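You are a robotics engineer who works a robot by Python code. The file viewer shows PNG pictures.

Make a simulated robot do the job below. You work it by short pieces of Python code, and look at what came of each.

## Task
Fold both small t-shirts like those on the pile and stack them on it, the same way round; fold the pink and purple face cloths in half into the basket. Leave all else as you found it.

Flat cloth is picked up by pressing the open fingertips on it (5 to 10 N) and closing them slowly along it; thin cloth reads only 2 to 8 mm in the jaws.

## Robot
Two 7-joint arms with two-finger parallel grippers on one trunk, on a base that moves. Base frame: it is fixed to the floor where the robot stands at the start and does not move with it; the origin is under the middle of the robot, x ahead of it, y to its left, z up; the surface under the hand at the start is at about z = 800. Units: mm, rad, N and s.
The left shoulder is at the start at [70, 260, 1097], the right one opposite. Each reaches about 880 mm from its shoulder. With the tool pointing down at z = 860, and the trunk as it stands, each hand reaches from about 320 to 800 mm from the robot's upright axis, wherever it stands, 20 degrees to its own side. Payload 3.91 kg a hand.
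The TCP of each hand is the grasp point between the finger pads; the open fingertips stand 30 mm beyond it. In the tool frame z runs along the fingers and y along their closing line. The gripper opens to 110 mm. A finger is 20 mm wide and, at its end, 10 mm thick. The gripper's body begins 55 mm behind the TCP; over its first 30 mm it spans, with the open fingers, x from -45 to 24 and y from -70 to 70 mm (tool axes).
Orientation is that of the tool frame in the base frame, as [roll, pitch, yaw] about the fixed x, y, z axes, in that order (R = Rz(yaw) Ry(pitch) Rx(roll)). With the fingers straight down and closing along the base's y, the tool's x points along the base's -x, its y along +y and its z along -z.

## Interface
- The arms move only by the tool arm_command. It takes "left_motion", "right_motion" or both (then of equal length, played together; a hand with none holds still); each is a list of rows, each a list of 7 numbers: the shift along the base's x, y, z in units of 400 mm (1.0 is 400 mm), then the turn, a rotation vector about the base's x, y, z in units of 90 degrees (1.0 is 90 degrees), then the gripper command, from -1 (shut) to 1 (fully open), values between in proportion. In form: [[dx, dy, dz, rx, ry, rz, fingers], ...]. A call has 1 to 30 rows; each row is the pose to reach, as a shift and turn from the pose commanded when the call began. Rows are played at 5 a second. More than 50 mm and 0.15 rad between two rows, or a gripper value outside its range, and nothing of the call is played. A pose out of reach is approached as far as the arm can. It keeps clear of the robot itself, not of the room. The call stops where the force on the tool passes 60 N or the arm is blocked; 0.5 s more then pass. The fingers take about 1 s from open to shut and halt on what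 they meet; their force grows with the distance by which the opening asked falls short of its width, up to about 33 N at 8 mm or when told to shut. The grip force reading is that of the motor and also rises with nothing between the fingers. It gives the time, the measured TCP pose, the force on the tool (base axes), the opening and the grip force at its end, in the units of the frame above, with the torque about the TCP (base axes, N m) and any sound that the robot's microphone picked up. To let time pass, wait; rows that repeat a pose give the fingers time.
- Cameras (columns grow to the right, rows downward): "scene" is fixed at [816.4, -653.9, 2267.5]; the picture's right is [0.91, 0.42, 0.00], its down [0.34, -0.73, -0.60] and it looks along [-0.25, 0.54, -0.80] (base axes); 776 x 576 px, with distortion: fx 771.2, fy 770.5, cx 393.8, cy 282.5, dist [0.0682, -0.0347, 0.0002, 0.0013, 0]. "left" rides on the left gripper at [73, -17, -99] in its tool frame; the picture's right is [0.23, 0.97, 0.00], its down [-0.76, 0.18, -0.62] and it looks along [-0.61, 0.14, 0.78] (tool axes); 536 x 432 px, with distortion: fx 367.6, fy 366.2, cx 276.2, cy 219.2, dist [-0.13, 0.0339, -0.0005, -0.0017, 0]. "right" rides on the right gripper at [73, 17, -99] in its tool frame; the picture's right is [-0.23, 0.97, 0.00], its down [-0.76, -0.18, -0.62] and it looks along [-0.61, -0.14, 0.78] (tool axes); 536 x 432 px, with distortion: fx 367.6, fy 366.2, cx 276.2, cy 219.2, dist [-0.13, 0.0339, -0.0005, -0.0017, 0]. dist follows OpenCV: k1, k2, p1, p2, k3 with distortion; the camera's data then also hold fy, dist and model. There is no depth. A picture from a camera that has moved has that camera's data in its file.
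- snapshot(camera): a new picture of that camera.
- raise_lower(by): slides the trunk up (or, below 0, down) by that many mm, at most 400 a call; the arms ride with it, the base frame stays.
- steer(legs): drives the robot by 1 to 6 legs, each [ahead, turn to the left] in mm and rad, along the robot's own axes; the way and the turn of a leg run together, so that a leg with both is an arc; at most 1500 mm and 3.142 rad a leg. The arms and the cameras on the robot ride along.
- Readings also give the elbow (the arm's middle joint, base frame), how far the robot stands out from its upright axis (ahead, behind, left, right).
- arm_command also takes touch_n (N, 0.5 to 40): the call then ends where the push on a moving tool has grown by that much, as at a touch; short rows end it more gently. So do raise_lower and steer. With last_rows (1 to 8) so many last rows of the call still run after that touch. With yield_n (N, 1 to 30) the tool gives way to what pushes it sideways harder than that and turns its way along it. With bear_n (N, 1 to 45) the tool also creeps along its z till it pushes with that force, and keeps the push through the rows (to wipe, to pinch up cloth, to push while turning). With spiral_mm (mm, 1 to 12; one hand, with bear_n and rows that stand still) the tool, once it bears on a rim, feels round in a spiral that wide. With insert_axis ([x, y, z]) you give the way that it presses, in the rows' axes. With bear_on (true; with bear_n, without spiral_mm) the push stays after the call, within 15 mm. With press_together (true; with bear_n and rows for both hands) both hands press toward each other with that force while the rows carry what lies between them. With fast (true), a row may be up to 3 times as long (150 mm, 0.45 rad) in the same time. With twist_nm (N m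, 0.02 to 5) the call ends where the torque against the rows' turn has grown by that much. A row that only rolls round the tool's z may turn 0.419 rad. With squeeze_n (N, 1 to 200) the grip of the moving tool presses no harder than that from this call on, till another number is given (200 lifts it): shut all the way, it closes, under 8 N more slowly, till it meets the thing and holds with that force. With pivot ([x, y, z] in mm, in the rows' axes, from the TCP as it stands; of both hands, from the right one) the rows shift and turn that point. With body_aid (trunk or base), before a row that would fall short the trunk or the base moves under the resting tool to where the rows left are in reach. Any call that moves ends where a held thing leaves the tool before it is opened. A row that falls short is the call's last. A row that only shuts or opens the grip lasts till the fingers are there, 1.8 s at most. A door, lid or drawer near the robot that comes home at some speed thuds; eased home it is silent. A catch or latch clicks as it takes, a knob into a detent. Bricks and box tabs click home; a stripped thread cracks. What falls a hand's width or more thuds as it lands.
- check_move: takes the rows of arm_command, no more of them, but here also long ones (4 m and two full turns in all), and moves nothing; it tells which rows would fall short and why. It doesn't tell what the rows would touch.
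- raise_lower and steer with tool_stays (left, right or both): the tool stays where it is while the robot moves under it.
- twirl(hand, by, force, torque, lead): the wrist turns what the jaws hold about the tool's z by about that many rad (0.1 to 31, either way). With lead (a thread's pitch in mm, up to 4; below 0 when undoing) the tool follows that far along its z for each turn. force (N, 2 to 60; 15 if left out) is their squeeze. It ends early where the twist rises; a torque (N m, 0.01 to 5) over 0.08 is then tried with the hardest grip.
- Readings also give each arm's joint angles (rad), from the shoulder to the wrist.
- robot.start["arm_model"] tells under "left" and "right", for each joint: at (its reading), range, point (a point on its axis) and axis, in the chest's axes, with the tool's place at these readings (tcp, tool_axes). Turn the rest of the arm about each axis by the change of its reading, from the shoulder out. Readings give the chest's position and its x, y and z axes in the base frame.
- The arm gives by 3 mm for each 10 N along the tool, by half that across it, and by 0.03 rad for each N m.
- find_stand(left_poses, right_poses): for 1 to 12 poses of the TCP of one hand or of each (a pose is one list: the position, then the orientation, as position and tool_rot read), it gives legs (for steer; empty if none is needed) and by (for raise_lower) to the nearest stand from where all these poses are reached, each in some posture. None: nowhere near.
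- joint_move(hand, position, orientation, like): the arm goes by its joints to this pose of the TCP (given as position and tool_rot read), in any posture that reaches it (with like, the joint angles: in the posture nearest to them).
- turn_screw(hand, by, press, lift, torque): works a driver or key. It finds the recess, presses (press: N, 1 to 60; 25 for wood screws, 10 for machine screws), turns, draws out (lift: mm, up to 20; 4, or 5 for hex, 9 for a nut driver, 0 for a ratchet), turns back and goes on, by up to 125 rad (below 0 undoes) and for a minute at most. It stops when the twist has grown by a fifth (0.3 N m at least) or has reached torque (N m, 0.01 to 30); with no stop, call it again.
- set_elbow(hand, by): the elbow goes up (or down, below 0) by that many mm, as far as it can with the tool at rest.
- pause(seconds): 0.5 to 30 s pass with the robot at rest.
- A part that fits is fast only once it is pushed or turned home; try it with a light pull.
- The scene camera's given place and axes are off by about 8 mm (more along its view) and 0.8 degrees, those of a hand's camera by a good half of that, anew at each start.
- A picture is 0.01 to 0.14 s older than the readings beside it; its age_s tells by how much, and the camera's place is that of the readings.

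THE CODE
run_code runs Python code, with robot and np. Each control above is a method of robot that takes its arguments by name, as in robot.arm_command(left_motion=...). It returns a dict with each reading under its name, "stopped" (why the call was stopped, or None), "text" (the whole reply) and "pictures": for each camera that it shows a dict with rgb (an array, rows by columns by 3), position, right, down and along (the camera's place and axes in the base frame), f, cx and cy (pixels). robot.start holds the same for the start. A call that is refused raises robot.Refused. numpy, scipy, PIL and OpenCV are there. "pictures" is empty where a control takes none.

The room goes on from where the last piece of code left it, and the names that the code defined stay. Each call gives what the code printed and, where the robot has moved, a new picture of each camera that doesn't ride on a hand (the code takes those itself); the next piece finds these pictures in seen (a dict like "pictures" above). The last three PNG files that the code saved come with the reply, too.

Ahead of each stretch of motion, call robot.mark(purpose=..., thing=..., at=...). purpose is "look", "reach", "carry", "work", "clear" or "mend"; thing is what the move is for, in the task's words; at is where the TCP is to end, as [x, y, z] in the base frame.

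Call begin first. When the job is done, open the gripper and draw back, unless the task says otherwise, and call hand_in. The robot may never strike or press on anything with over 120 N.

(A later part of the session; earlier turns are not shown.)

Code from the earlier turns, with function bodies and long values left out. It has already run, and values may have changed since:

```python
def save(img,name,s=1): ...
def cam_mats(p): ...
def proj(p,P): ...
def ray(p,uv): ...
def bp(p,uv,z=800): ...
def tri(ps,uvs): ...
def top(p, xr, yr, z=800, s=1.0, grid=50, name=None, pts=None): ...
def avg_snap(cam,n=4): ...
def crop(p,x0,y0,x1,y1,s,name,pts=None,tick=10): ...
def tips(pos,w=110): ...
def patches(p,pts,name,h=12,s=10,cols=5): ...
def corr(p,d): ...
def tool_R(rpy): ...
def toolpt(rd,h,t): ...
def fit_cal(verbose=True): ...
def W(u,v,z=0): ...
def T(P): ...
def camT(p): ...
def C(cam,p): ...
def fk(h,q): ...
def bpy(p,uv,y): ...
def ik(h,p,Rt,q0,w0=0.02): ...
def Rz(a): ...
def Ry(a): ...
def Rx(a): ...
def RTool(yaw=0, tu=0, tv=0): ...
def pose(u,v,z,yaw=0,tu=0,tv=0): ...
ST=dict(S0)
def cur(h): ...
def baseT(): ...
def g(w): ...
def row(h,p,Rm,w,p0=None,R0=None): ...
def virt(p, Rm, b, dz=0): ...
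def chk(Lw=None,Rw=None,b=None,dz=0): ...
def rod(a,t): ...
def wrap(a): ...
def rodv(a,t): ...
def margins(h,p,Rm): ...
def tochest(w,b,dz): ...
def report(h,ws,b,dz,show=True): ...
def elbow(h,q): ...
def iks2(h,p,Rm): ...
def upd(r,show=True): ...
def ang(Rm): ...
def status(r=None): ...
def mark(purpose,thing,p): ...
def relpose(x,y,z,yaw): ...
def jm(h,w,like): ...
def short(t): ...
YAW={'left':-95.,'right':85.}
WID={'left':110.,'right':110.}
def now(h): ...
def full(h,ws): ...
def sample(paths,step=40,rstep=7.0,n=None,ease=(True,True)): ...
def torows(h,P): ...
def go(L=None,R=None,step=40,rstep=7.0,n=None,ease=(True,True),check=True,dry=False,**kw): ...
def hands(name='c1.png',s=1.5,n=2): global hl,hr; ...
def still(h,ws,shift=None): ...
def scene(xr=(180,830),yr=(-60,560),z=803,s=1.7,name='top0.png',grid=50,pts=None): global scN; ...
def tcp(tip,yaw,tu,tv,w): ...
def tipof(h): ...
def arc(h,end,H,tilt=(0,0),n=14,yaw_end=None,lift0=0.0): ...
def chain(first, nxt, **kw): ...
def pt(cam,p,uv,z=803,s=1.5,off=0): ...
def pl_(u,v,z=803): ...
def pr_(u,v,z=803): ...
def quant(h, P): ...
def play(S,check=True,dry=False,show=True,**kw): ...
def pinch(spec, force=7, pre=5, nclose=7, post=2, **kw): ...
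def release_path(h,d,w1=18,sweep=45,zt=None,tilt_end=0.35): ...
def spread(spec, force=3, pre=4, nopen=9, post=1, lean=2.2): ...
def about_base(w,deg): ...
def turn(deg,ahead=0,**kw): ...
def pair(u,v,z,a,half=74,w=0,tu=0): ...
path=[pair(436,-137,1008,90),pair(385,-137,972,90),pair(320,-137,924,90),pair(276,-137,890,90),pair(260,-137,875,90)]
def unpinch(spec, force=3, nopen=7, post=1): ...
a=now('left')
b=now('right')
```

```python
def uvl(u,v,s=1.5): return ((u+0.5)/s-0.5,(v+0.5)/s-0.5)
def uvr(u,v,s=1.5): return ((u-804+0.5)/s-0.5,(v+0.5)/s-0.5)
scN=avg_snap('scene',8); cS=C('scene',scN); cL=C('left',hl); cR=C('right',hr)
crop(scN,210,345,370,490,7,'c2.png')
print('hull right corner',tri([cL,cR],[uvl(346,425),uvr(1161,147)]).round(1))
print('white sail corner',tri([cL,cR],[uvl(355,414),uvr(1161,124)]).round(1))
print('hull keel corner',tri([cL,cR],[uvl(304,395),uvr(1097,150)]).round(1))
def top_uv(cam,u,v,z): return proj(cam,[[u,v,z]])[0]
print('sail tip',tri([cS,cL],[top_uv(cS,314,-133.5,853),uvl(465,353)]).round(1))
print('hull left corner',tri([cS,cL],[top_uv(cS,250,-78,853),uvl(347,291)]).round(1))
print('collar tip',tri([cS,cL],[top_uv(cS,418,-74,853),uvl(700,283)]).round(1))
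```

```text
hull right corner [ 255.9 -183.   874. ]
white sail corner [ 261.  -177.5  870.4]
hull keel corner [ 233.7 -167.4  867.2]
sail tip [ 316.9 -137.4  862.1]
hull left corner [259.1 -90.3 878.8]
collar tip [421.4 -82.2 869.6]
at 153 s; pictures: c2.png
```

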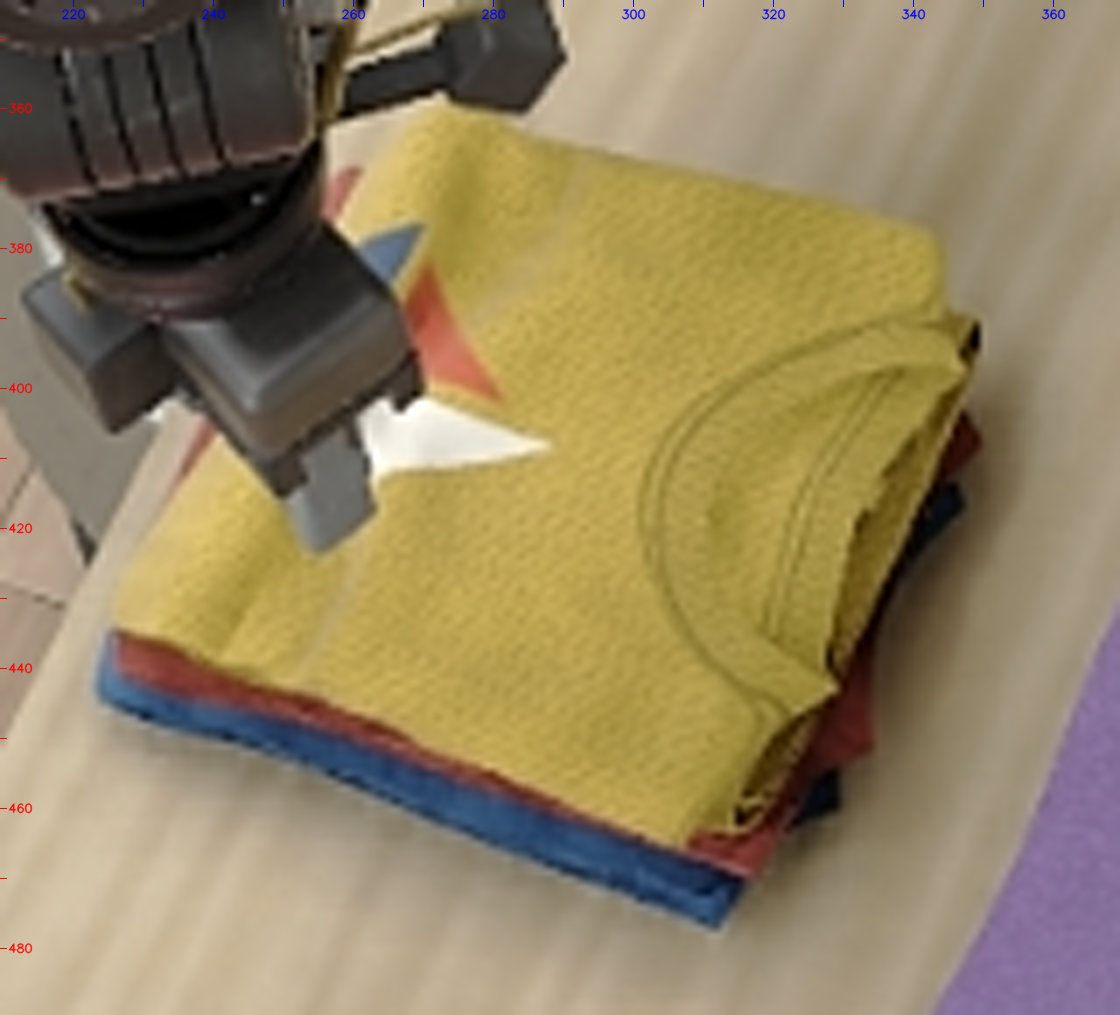

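```python
mark('work','yellow t-shirt',(286,-70,892))
r=go(L=[(287,-66,930,-90,2,0,0),(287,-70,892,-90,-2,0,0)],R=[(281,-208,930,270,2,0,0),(281,-210,892,270,-2,0,0)],step=28)
r=spread({'left':((0,0),(-1,0),64),'right':((0,0),(-1,0),58)},force=4,pre=6,nopen=8,lean=2.0)
hands(name='c2.png')
a=now('left');b=now('right')
mark('clear','yellow t-shirt',(a[0]+40,a[1]+30,985))
r=go(L=[(a[0],a[1],925,a[3],0,0,64),(a[0]+70,a[1]+95,990,-130,0,0,40)],R=[(b[0],b[1],925,b[3],0,0,58),(b[0]+20,b[1]-40,990,225,0,0,40)],step=38)
hands(); scene(xr=(150,520),yr=(-320,50),z=863,s=2.5,grid=20);
```

```text
t 155.1 base [ 76.1 304.4 -49.5] chest z 1275.1
left [286.5 -70.  891.4] [-89.9  -2.    0.2] F [ 0.3 -0.1  0. ] w 0.0 gf 23.7 q [ 1.54 -0.24 -1.98  1.49 -1.14  0.02  2.61]
right [ 281.3 -209.7  891.3] [-89.7  -2.1  -0.1] F [-0.2 -0.1  0.1] w 0.0 gf 25.5 q [ 1.66  0.28 -2.2   1.62 -1.    0.07 -2.69]
t 163.2 base [ 76.1 304.4 -49.5] chest z 1275.1
left [254.6 -69.8 884. ] [-89.8  -1.8  -0.3] F [1.1 0.2 3.7] w 63.4 gf 0.2 q [ 1.5  -0.31 -1.97  1.46 -1.15 -0.01  2.65]
right [ 252.5 -209.6  885.8] [-90.2  -2.    0.1] F [ 0.1 -0.   0.7] w 58.3 gf 0.0 q [ 1.66  0.35 -2.22  1.71 -0.98  0.02 -2.67]
t 165.6 base [ 76.1 304.4 -49.5] chest z 1274.0
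left [324.8  25.3 988.5] [-130.2   -0.2    0.2] F [0.2 0.2 0.1] w 39.6 gf 0.0 q [ 1.75 -0.03 -1.86  2.05 -1.23  0.03  2.22]
right [ 273.  -250.   989.7] [-134.8   -0.2    0.2] F [-0.3  0.1 -0.1] w 40.3 gf 0.2 q [ 1.8   0.42 -2.06  1.66 -1.17  0.18 -2.  ]
at 166 s; pictures: scene, c2.png, c1.png, top0.png
```

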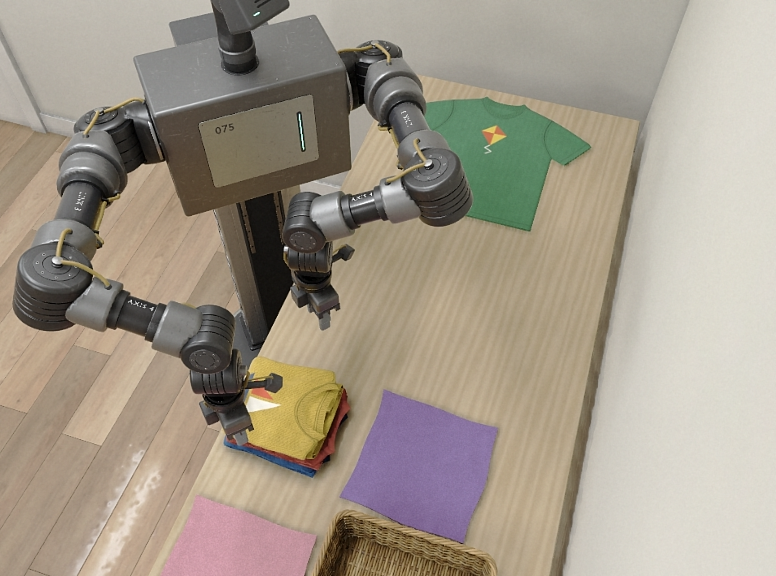

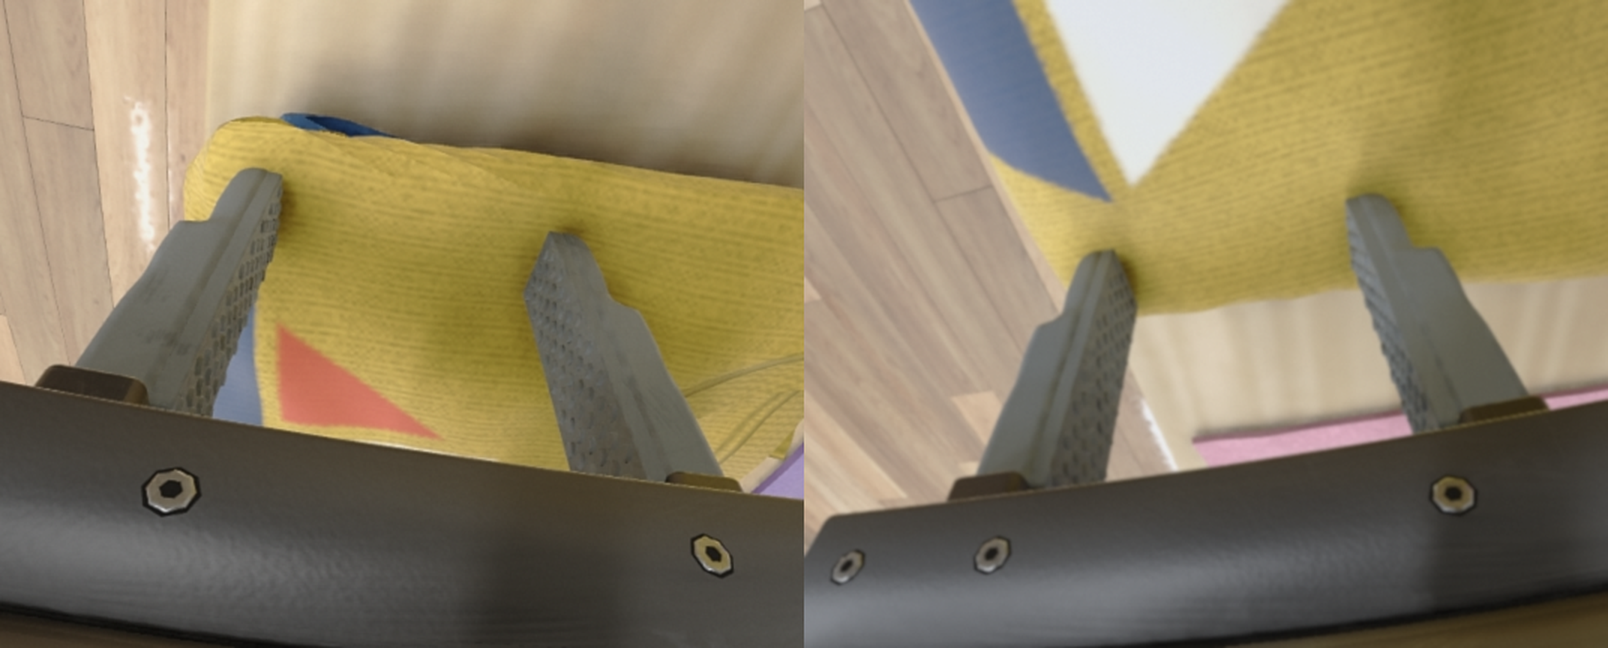

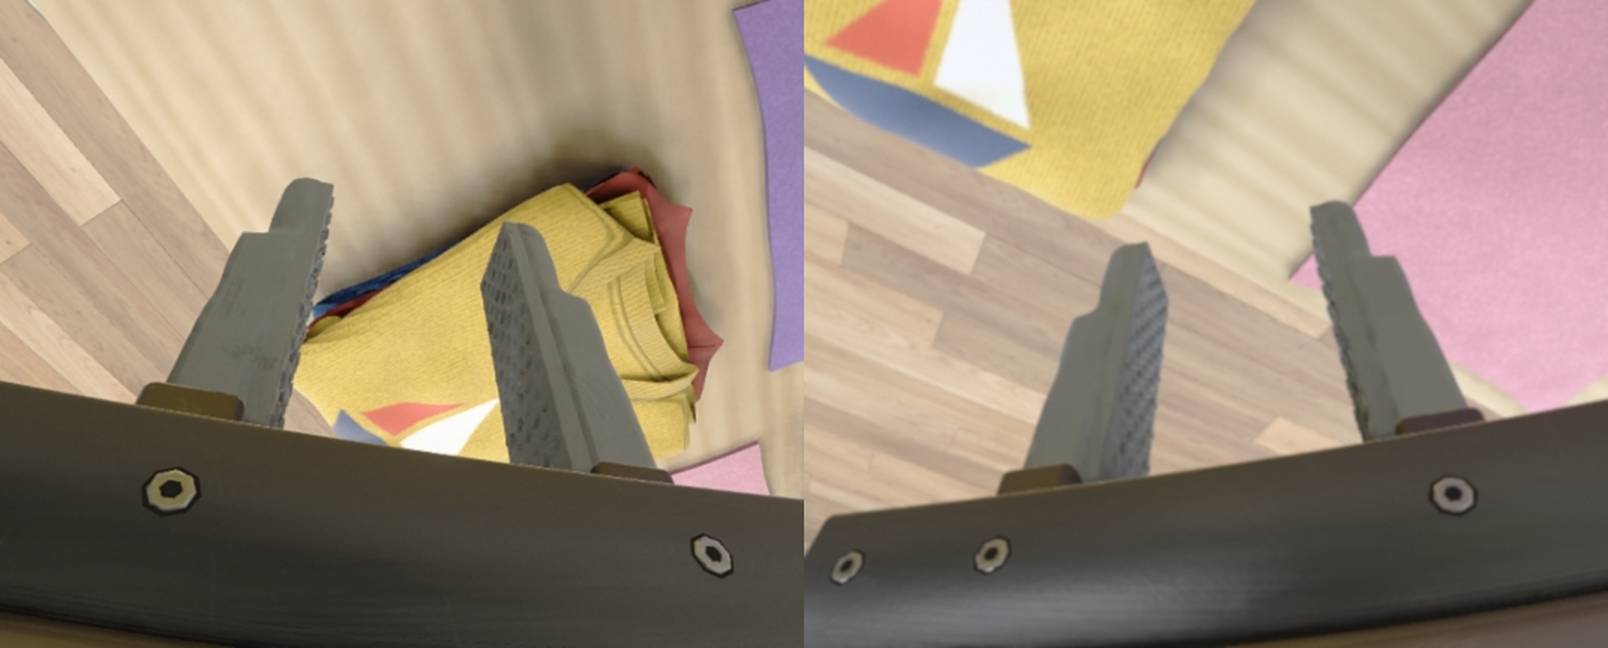

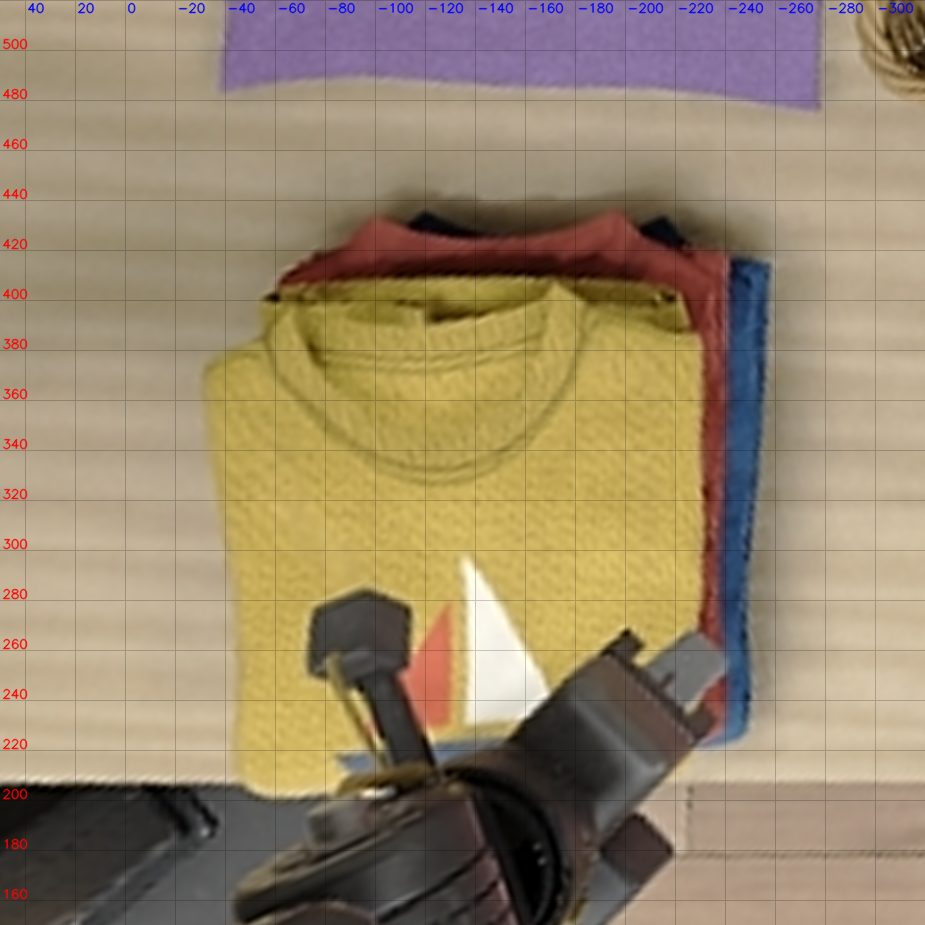

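```python
mark('mend','yellow t-shirt',(335,-130,892))
r=go(L=[(335,-90,950,-170,0,0,100),(335,-130,892,-180,0,0,100)],R=[(250,-320,1000,170,0,0,36),(215,-330,1000,120,0,0,36)],step=32,rstep=8)
f=[0,0,0,0,0,0.15,0.4,0.7,0.92,1.0]
mark('mend','yellow t-shirt',(356,-132,883))
r=upd(robot.arm_command(left_motion=still('left',[100]*len(f),[(21*x,-2*x,0) for x in f]),bear_n=3))
scene(xr=(150,520),yr=(-320,50),z=863,s=2.5,grid=20); hands()
```

```text
t 169.0 base [ 76.1 304.4 -49.5] chest z 1274.7
left [ 334.7 -129.9  891.9] [-179.7    0.1    0. ] F [0.4 0.1 0. ] w 99.7 gf 0.1 q [ 1.56 -0.3  -2.07  1.17 -1.1   0.18  0.82]
right [ 214.4 -330.3  999.1] [120.1  -0.2   0.2] F [-0.1  0.2 -0.1] w 36.4 gf 0.1 q [ 1.79  0.59 -2.02  1.54 -1.25  0.19 -0.45]
t 171.3 base [ 76.1 304.4 -49.5] chest z 1274.7
left [ 355.4 -132.2  884.2] [-179.7    0.    -0.1] F [-0.6  0.2  1. ] w 99.7 gf 0.1 q [ 1.55 -0.28 -2.1   1.14 -1.08  0.19  0.78]
right [ 214.4 -330.2  999.4] [120.2  -0.2   0.2] F [-0.1  0.1 -0.2] w 36.4 gf 0.0 q [ 1.79  0.59 -2.02  1.54 -1.25  0.19 -0.45]
at 171 s; pictures: scene, top0.png, c1.png
```

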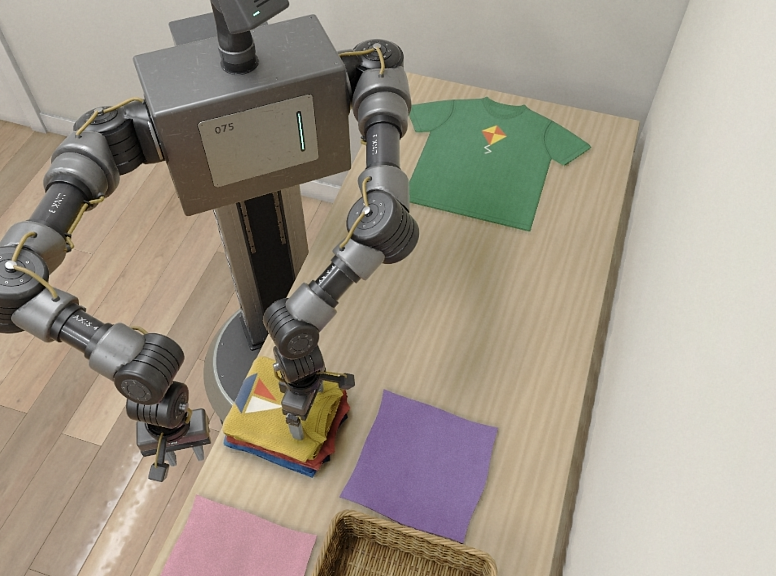

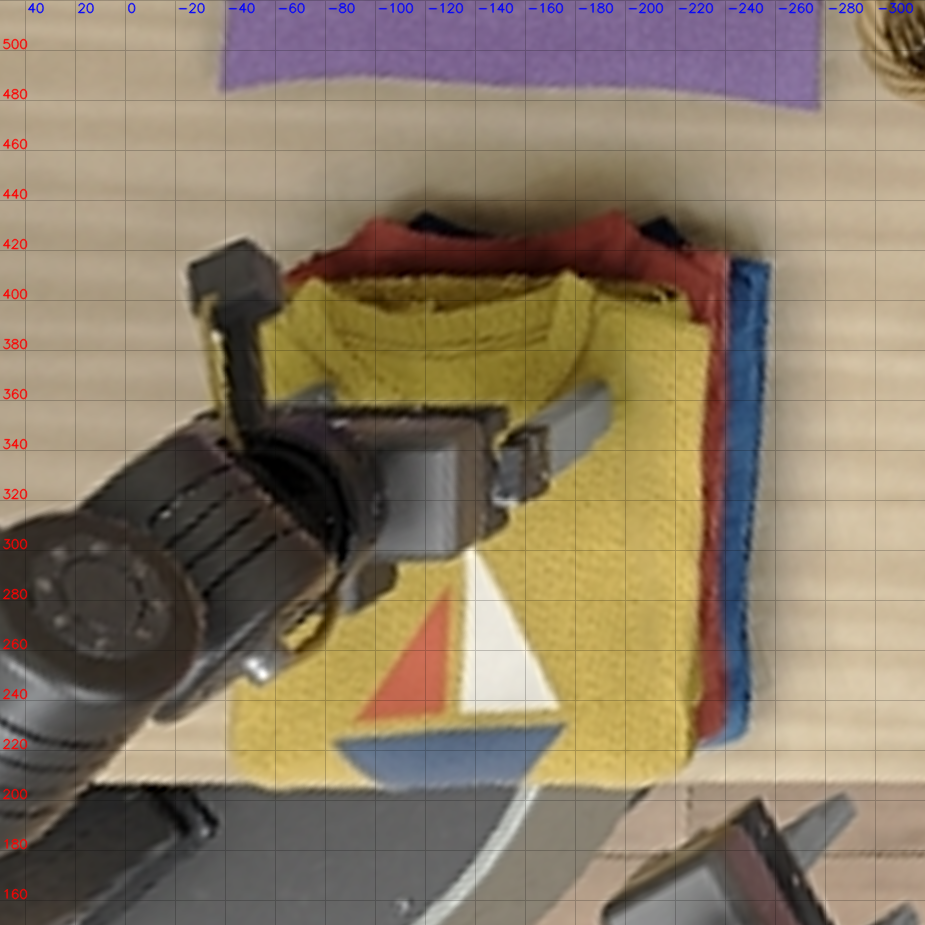

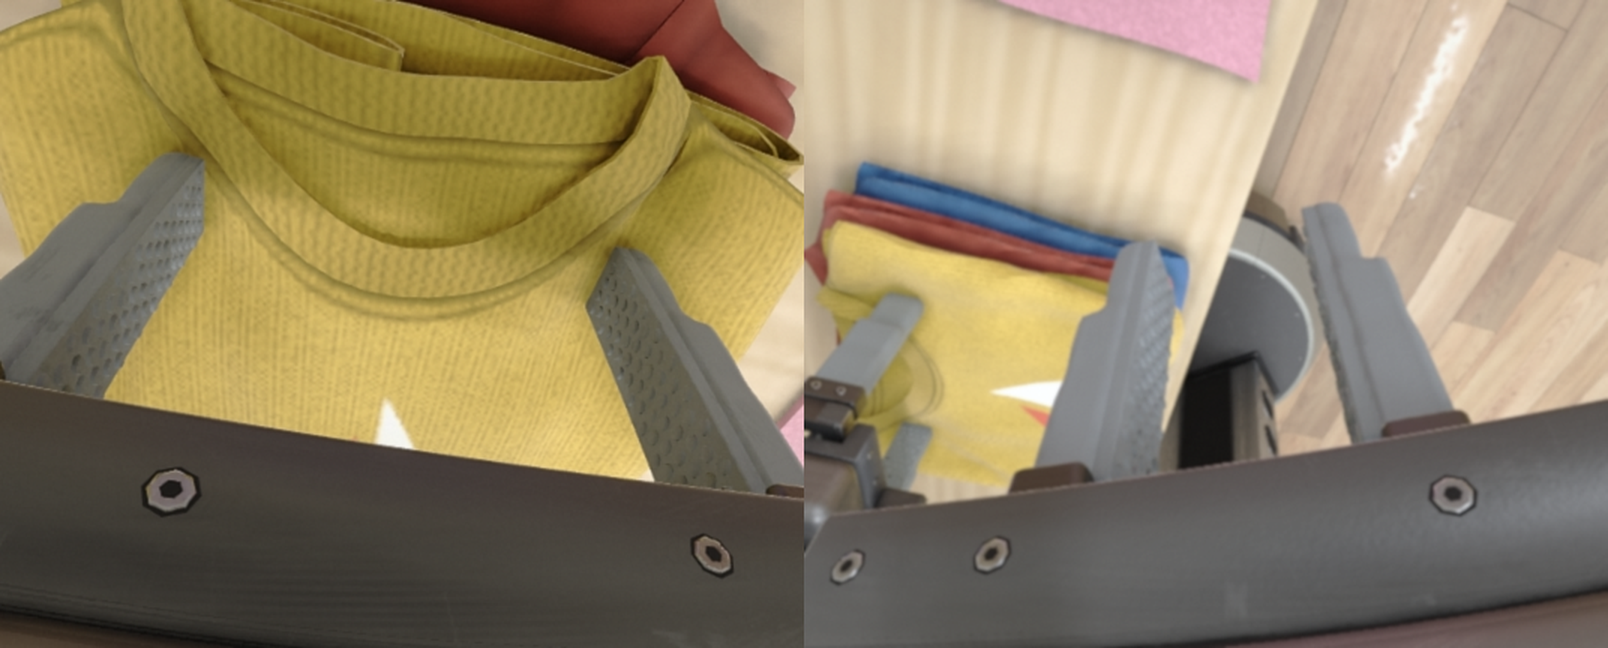

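```python
f=[0,0,0,0,0.2,0.5,0.8,1.0]
mark('mend','yellow t-shirt',(369,-134,881))
r=upd(robot.arm_command(left_motion=still('left',[100]*len(f),[(15*x,-2*x,0) for x in f]),bear_n=6))
scene(xr=(150,520),yr=(-320,50),z=863,s=2.5,grid=20);
```

```text
t 173.4 base [ 76.1 304.4 -49.5] chest z 1274.7
left [ 368.1 -133.9  880.3] [-179.8   -0.2   -0.1] F [-2.9  0.3  4.6] w 99.7 gf 0.0 q [ 1.54 -0.26 -2.11  1.11 -1.07  0.2   0.74]
right [ 214.  -329.8  999.6] [120.2  -0.2   0.2] F [-0.1  0.1 -0.1] w 36.4 gf 0.1 q [ 1.79  0.59 -2.02  1.54 -1.25  0.19 -0.45]
at 174 s; pictures: scene, top0.png
```

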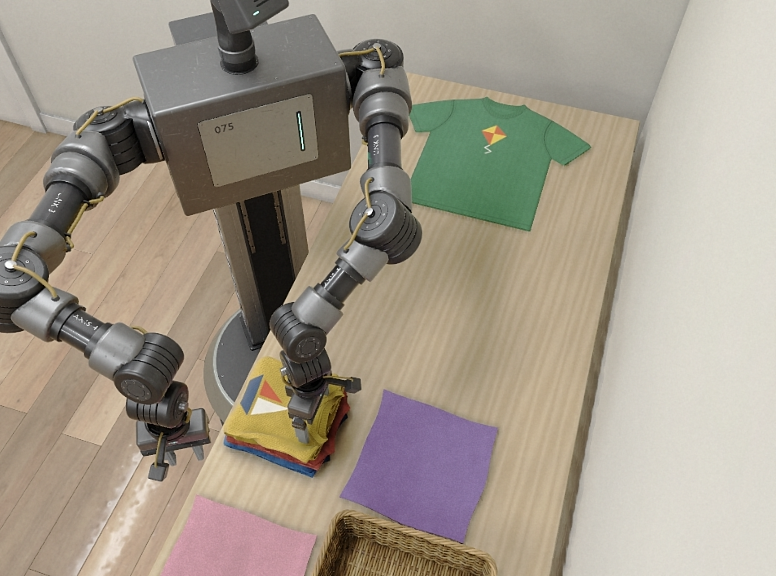

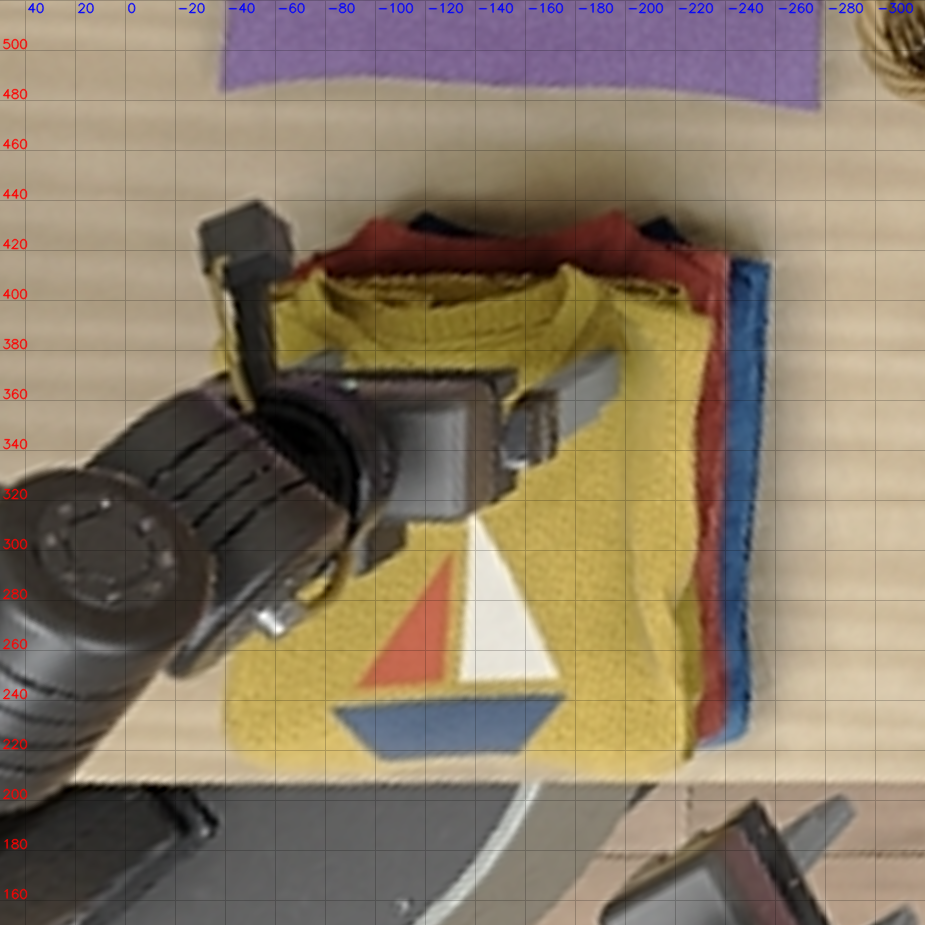

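```python
bu,bv,ba=baseT()
for hd in(10,14,18,22):
  for dz in(0,-50):
    Ls=[(368,-134,930,-180),(480,-60,1000,-150),(605,926,900,-90),(605,926,828,-90),(560,880,1000,-90),(480,800,1200,-90)]
    Rs=[(214,-330,1000,120),(214,-330,1000,100),(605,533,900,90),(605,533,828,90),(560,487,1000,90),(480,407,1200,90)]
    Ls=[about_base(w,hd-ba) for w in Ls[:2]]+Ls[2:];Rs=[about_base(w,hd-ba) for w in Rs[:2]]+Rs[2:]
    print(hd,dz,short(chk(Ls,Rs,(bu,bv,hd),dz)))
for hd in(-5,0):
  for dz in(0,-50):
    Ls=[(368,-134,930,-180),(480,-60,1000,-150),(600,426,1200,-90),(765,426,1190,-90),(600,426,1010,-90),(410,426,840,-90,25),(370,426,840,-90,10)]
    Rs=[(214,-330,1000,120),(214,-330,1000,100),(600,33,1200,90),(765,33,1190,90),(600,33,1010,90),(410,33,840,90,25),(370,33,840,90,10)]
    Ls=[about_base(w,hd-ba) for w in Ls[:2]]+Ls[2:];Rs=[about_base(w,hd-ba) for w in Rs[:2]]+Rs[2:]
    print('lay',hd,dz,short(chk(Ls,Rs,(bu,bv,hd),dz)))
```

```text
10 0 R[3, 4, 5] joint 2 at its end (1 is at  50.0 mm and 0.14 rad
10 -50 R[3, 4, 5] joint 2 at its end (1 is at  42.0 mm and 0.105 rad
14 0 L[4] joint 3 at its end (1 is at  36.0 mm and 0.0 rad | R[3, 4, 5] joint 2 at its end (1 is at  16.0 mm and 0.052 rad
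14 -50 R[3, 4] joint 2 at its end (1 is at  8.0 mm and 0.017 rad
18 0 L[3, 4] joint 3 at its end (1 is at  17.0 mm and 0.0 rad | R[4] joint 2 at its end (1 is at  6.0 mm and 0.0 rad
18 -50 L[3, 4] joint 3 at its end (1 is at  9.0 mm and 0.0 rad
22 0 L[3, 4, 5] joint 3 at its end (1 is at  43.0 mm and 0.017 rad
22 -50 L[3, 4, 5] joint 3 at its end (1 is at  34.0 mm and 0.017 rad
lay -5 0 R[4] joint 3 at its end (1 is at  30.0 mm and 0.0 rad
lay -5 -50 L[4, 6] joint 3, 5 at its end (1 is  16.0 mm and 0.0 rad | R[4] joint 3 at its end (1 is at  52.0 mm and 0.0 rad
lay 0 0 L[4] joint 3 at its end (1 is at  16.0 mm and 0.0 rad | R[4] joint 3 at its end (1 is at  9.0 mm and 0.0 rad
lay 0 -50 L[4] joint 3 at its end (1 is at  36.0 mm and 0.0 rad | R[4, 6, 7] joint 3, 5 at its end (1 is  31.0 mm and 0.0 rad
at 174 s; pictures: scene
```

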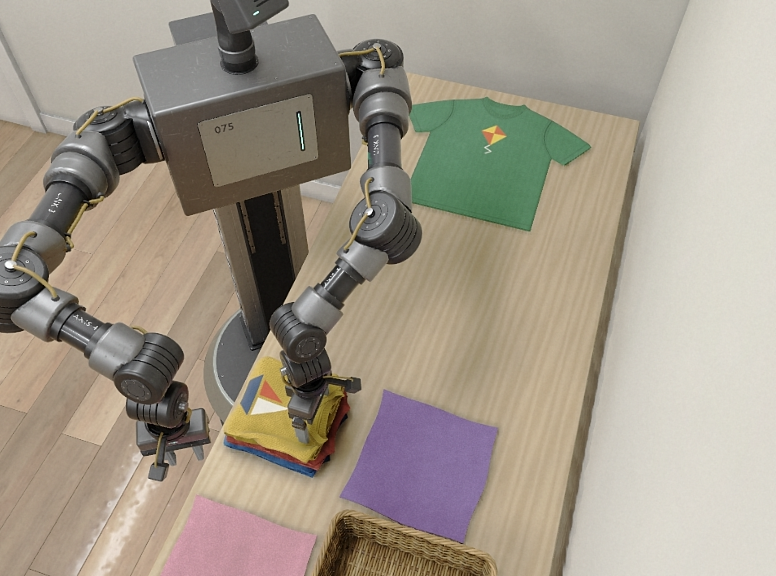

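```python
def chk_from(b,Ls,Rs,dz=0):
    bu,bv,ba=baseT()
    def tob(w):
        p=Rz(np.radians(b[2]-ba))@np.array([w[0]-bu,w[1]-bv,w[2]+dz])+[b[0],b[1],0]; return (*p,w[3]+b[2]-ba)
    L0=[tob(w) for w in [(368,-134,930,-180),(480,-60,1000,-150)]];R0=[tob(w) for w in [(214,-330,1000,120),(214,-330,1000,100)]]
    return short(chk(L0+Ls,R0+Rs,b,dz))
for st in(40,55):
  for hd in(14,17):
    b=(bu+st*np.cos(np.radians(hd)),bv+st*np.sin(np.radians(hd)),hd)
    print(st,hd,chk_from(b,[(605,926,900,-90),(605,926,826,-90),(540,900,1000,-90),(480,860,1200,-90,15)],[(605,533,900,90),(605,533,826,90),(540,507,1000,90),(480,467,1200,90,15)]))
for hd in(-5,-2):
    print('lay',hd,chk_from((82,306,hd),[(600,426,1200,-90,15),(750,426,1180,-90,22),(600,426,1030,-90,22),(405,426,840,-90,22),(365,426,840,-90,8)],[(600,33,1200,90,15),(750,33,1180,90,22),(600,33,1030,90,22),(405,33,840,90,22),(365,33,840,90,8)]))
```

```text
40 14 R[4] joint 2 at its end (1 is at  17.0 mm and 0.0 rad
40 17 every row is in reach
55 14 every row is in reach
55 17 every row is in reach
lay -5 every row is in reach
lay -2 every row is in reach
at 174 s; pictures: scene
```

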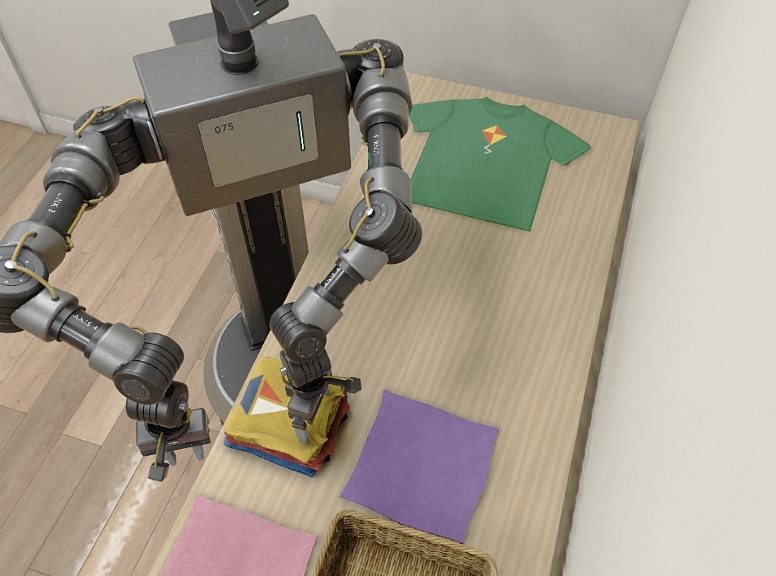

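```python
a=now('left')
mark('clear','yellow t-shirt',(500,10,980))
r=go(L=[(a[0],a[1],925,a[3],0,0,100),(430,-70,975,-170,0,0,60),(540,40,980,-156,0,0,34)],R=[(220,-325,998,110,0,0,36),(290,-270,980,70,0,0,36),(330,-200,975,30,0,0,36)],step=40,rstep=8)
scene(xr=(150,520),yr=(-320,50),z=863,s=2.5,grid=20,name='top1.png');
mark('reach','green t-shirt',(605,926,880))
a0=baseT()[2]
r=upd(robot.steer(legs=[[0,float(np.radians(16-a0))],[55,0]]),False)
for h in YAW: YAW[h]+=baseT()[2]-a0
status(r)
r=go(L=[(600,915,900,-90,0,0,34),(605,926,862,-90,0,0,34)],R=[(608,525,900,90,0,0,36),(605,533,862,90,0,0,36)],step=35)
hands()
```

```text
t 176.8 base [ 76.1 304.4 -49.5] chest z 1275.3
left [542.9  39.7 978.9] [-156.2    0.3   -0.3] F [ 0.1 -0.   0. ] w 33.8 gf 0.1 q [ 1.75  0.43 -1.99  1.85 -1.2   0.06  1.11]
right [ 330.5 -200.1  974.7] [29.6 -0.3  0.1] F [-0.3 -0.2 -0.2] w 36.4 gf 0.1 q [ 1.72  0.25 -1.96  1.57 -1.22  0.14  1.5 ]
t 181.3 base [132.9 316.1  16.7] chest z 1275.1
left [559.3 639.5 977.1] [-89.9  -0.1   0.5] F [ 0.3  0.3 -1.2] w 33.8 gf 0.0 q [ 1.75  0.42 -1.99  1.85 -1.21  0.06  1.12]
right [694.5 349.7 973.3] [96.  -0.4 -0.5] F [ 0.  -0.7 -0.3] w 36.4 gf 0.0 q [ 1.71  0.25 -1.96  1.56 -1.22  0.15  1.49]
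t 184.9 base [132.3 315.9  16.7] chest z 1275.6
left [603.7 925.2 862.9] [-90.    0.2   0.1] F [ 0.4  0.2 -0.3] w 33.8 gf 0.1 q [ 1.5   0.53 -2.24  0.84 -0.97  0.39  0.16]
right [603.1 532.4 863.1] [90.2  0.1  0.1] F [-0.1 -0.3  0. ] w 36.4 gf 0.1 q [ 1.47 -0.29 -2.07  1.05 -1.11  0.14  1.68]
at 185 s; pictures: scene, top1.png, c1.png
```

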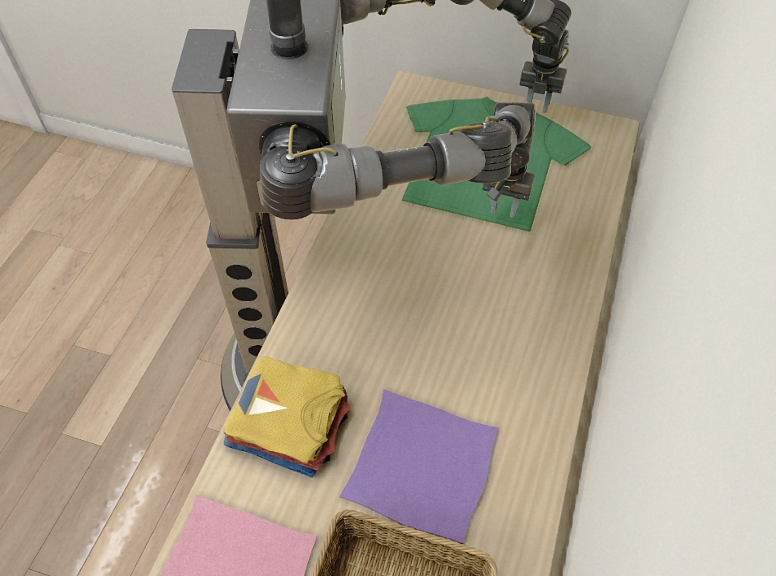

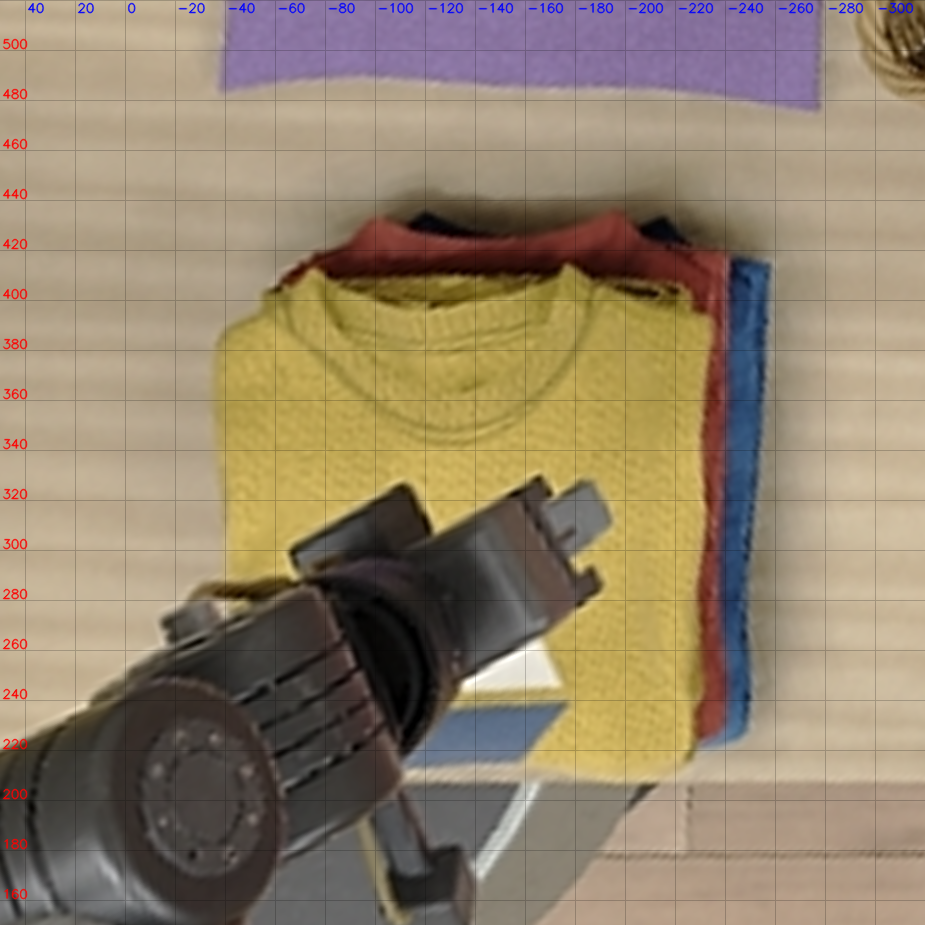

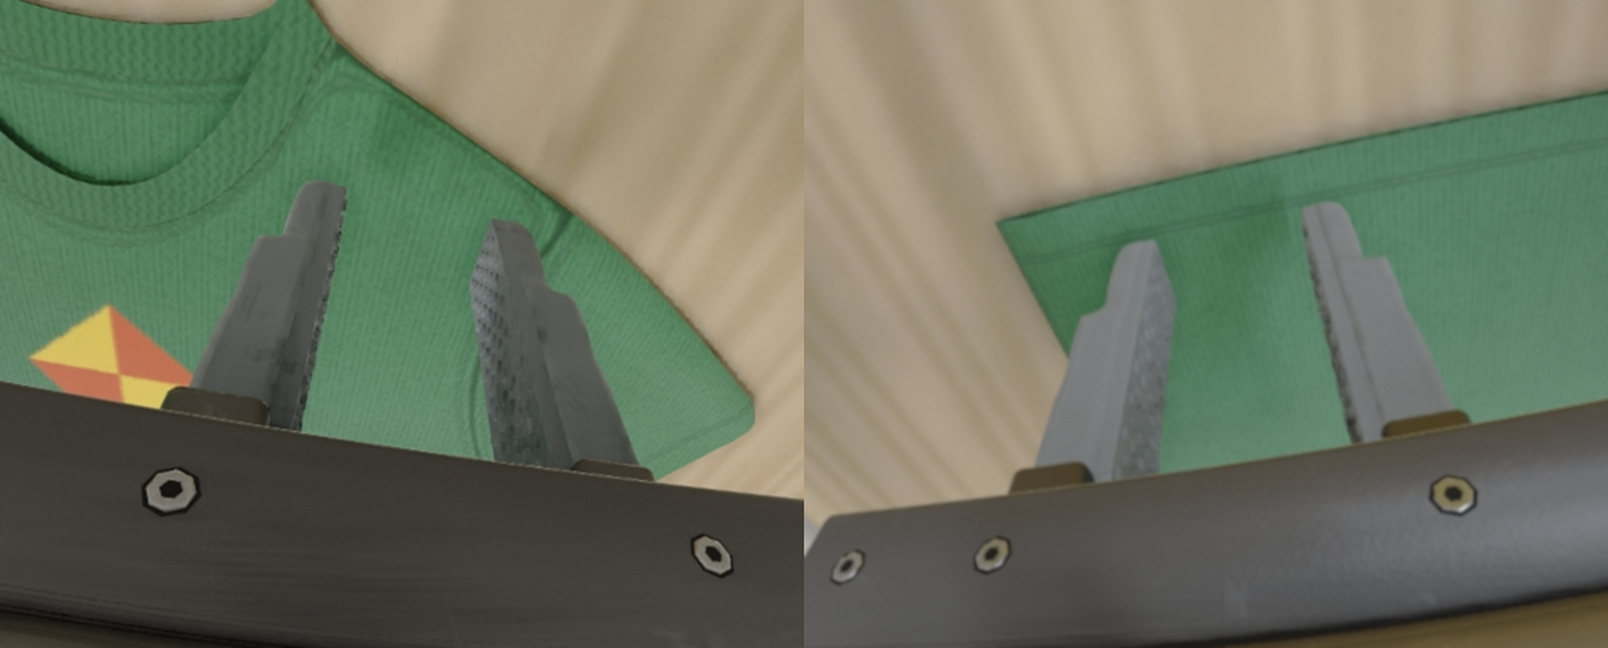

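```python
hc=pr_(997,221); he=pr_(1230,174); se=pl_(450,122); print(hc,he,se,pl_(573,213),pl_(335,35),pl_(755,420))
uf=hc[0]-74
wl=(uf,se[1]-20,837,-90,0,0,34); wr=(uf,he[1]+13,837,90,0,0,36); print(wl,wr)
mark('reach','green t-shirt',wl)
r=go(L=[wl],R=[wr],step=20)
mark('work','green t-shirt',(uf,wl[1],832))
r=pinch({'left':((0,0),0,(0,0)),'right':((0,0),0,(0,0))},force=7,pre=5,nclose=6,post=2)
hands()
```

```text
[679.  520.2 803. ] [603.1 522.7 803. ] [610.5 946.5 803. ] [654.4 928.6 803. ] [576.3 961.9 803. ] [773.5 856.8 803. ]
(np.float64(605.0), np.float64(926.5), 837, -90, 0, 0, 34) (np.float64(605.0), np.float64(535.7), 837, 90, 0, 0, 36)
t 186.1 base [132.4 315.9  16.7] chest z 1275.4
left [604.9 926.5 837.7] [-90.   -0.3  -0.1] F [0.4 0.1 0.1] w 33.8 gf 0.1 q [ 1.41  0.49 -2.18  0.69 -1.    0.41  0.08]
right [605.7 535.3 837.9] [89.7  0.1 -0. ] F [-0.1 -0.4  0.2] w 36.4 gf 0.1 q [ 1.42 -0.32 -2.11  0.95 -1.09  0.15  1.64]
t 194.7 base [132.3 315.9  16.7] chest z 1275.3
left [604.7 926.3 832.1] [-89.8   0.2   0.2] F [-0.2  0.2  6.8] w 2.9 gf 32.0 q [ 1.4   0.48 -2.18  0.66 -0.98  0.41  0.07]
right [605.  535.4 832.7] [90.  -0.1  0.1] F [-0.5 -0.6  7. ] w 6.5 gf 3.7 q [ 1.4  -0.33 -2.12  0.92 -1.08  0.16  1.62]
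at 195 s; pictures: scene, c1.png
```

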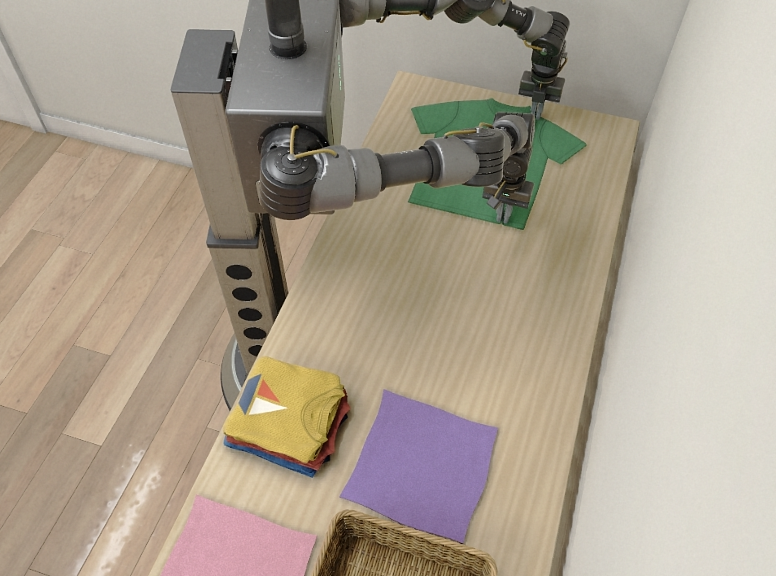

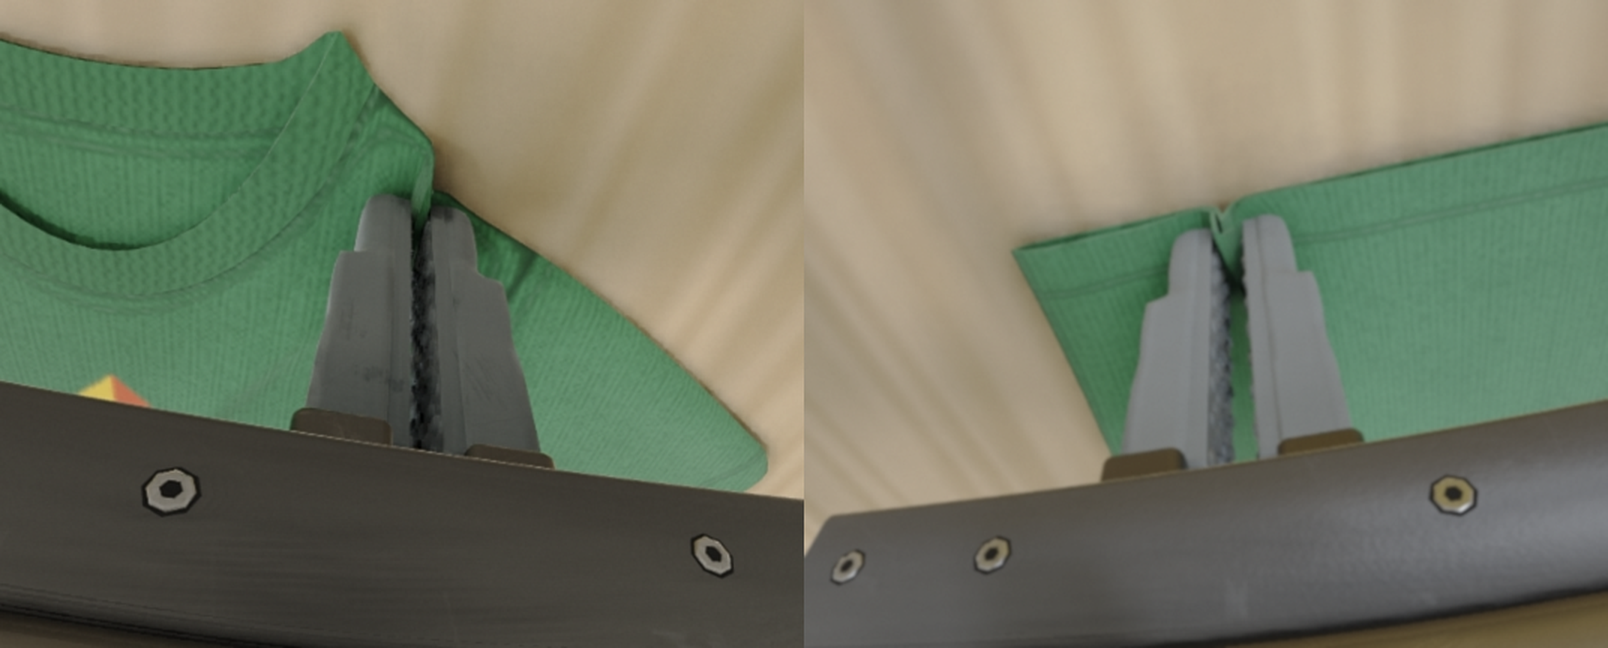

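```python
def line(u,v,z,a,tu=0,half=195.5,w=0):
    # hands along a line through (u,v), turned by a deg from the v axis; lean tu about that line
    d=np.array([-np.sin(np.radians(a)),np.cos(np.radians(a))])*half
    t1,t2=tu*np.cos(np.radians(a)),tu*np.sin(np.radians(a))
    return (u+d[0],v+d[1],z,-90+a,t1,t2,w),(u-d[0],v-d[1],z,90+a,t1,t2,w)
path=[line(600,731,865,0),line(545,728,990,0),line(490,715,1120,0),line(490,650,1200,4,5),line(590,470,1205,17,10)]
mark('carry','green t-shirt',path[-1][0])
r=go(L=[p[0] for p in path],R=[p[1] for p in path],step=33,squeeze_n=15)
hands(); scN=avg_snap('scene',4); crop(scN,330,0,650,330,3,'c2.png',tick=20);
```

```text
t 199.7 base [132.3 315.9  16.7] chest z 1275.7
left [ 533.5  657.2 1200. ] [-73.2   9.3   2.5] F [ 0.4 -0.1 -0.6] w 3.2 gf 17.3 q [ 2.33  0.52 -2.    2.06 -1.22  0.39  1.51]
right [ 647.5  282.5 1202. ] [106.6   9.6   2.5] F [-0.3  0.3  0.1] w 4.3 gf 17.0 q [ 2.31  0.45 -1.96  2.04 -1.23  0.39  1.56]
at 201 s; pictures: scene, c1.png, c2.png
```

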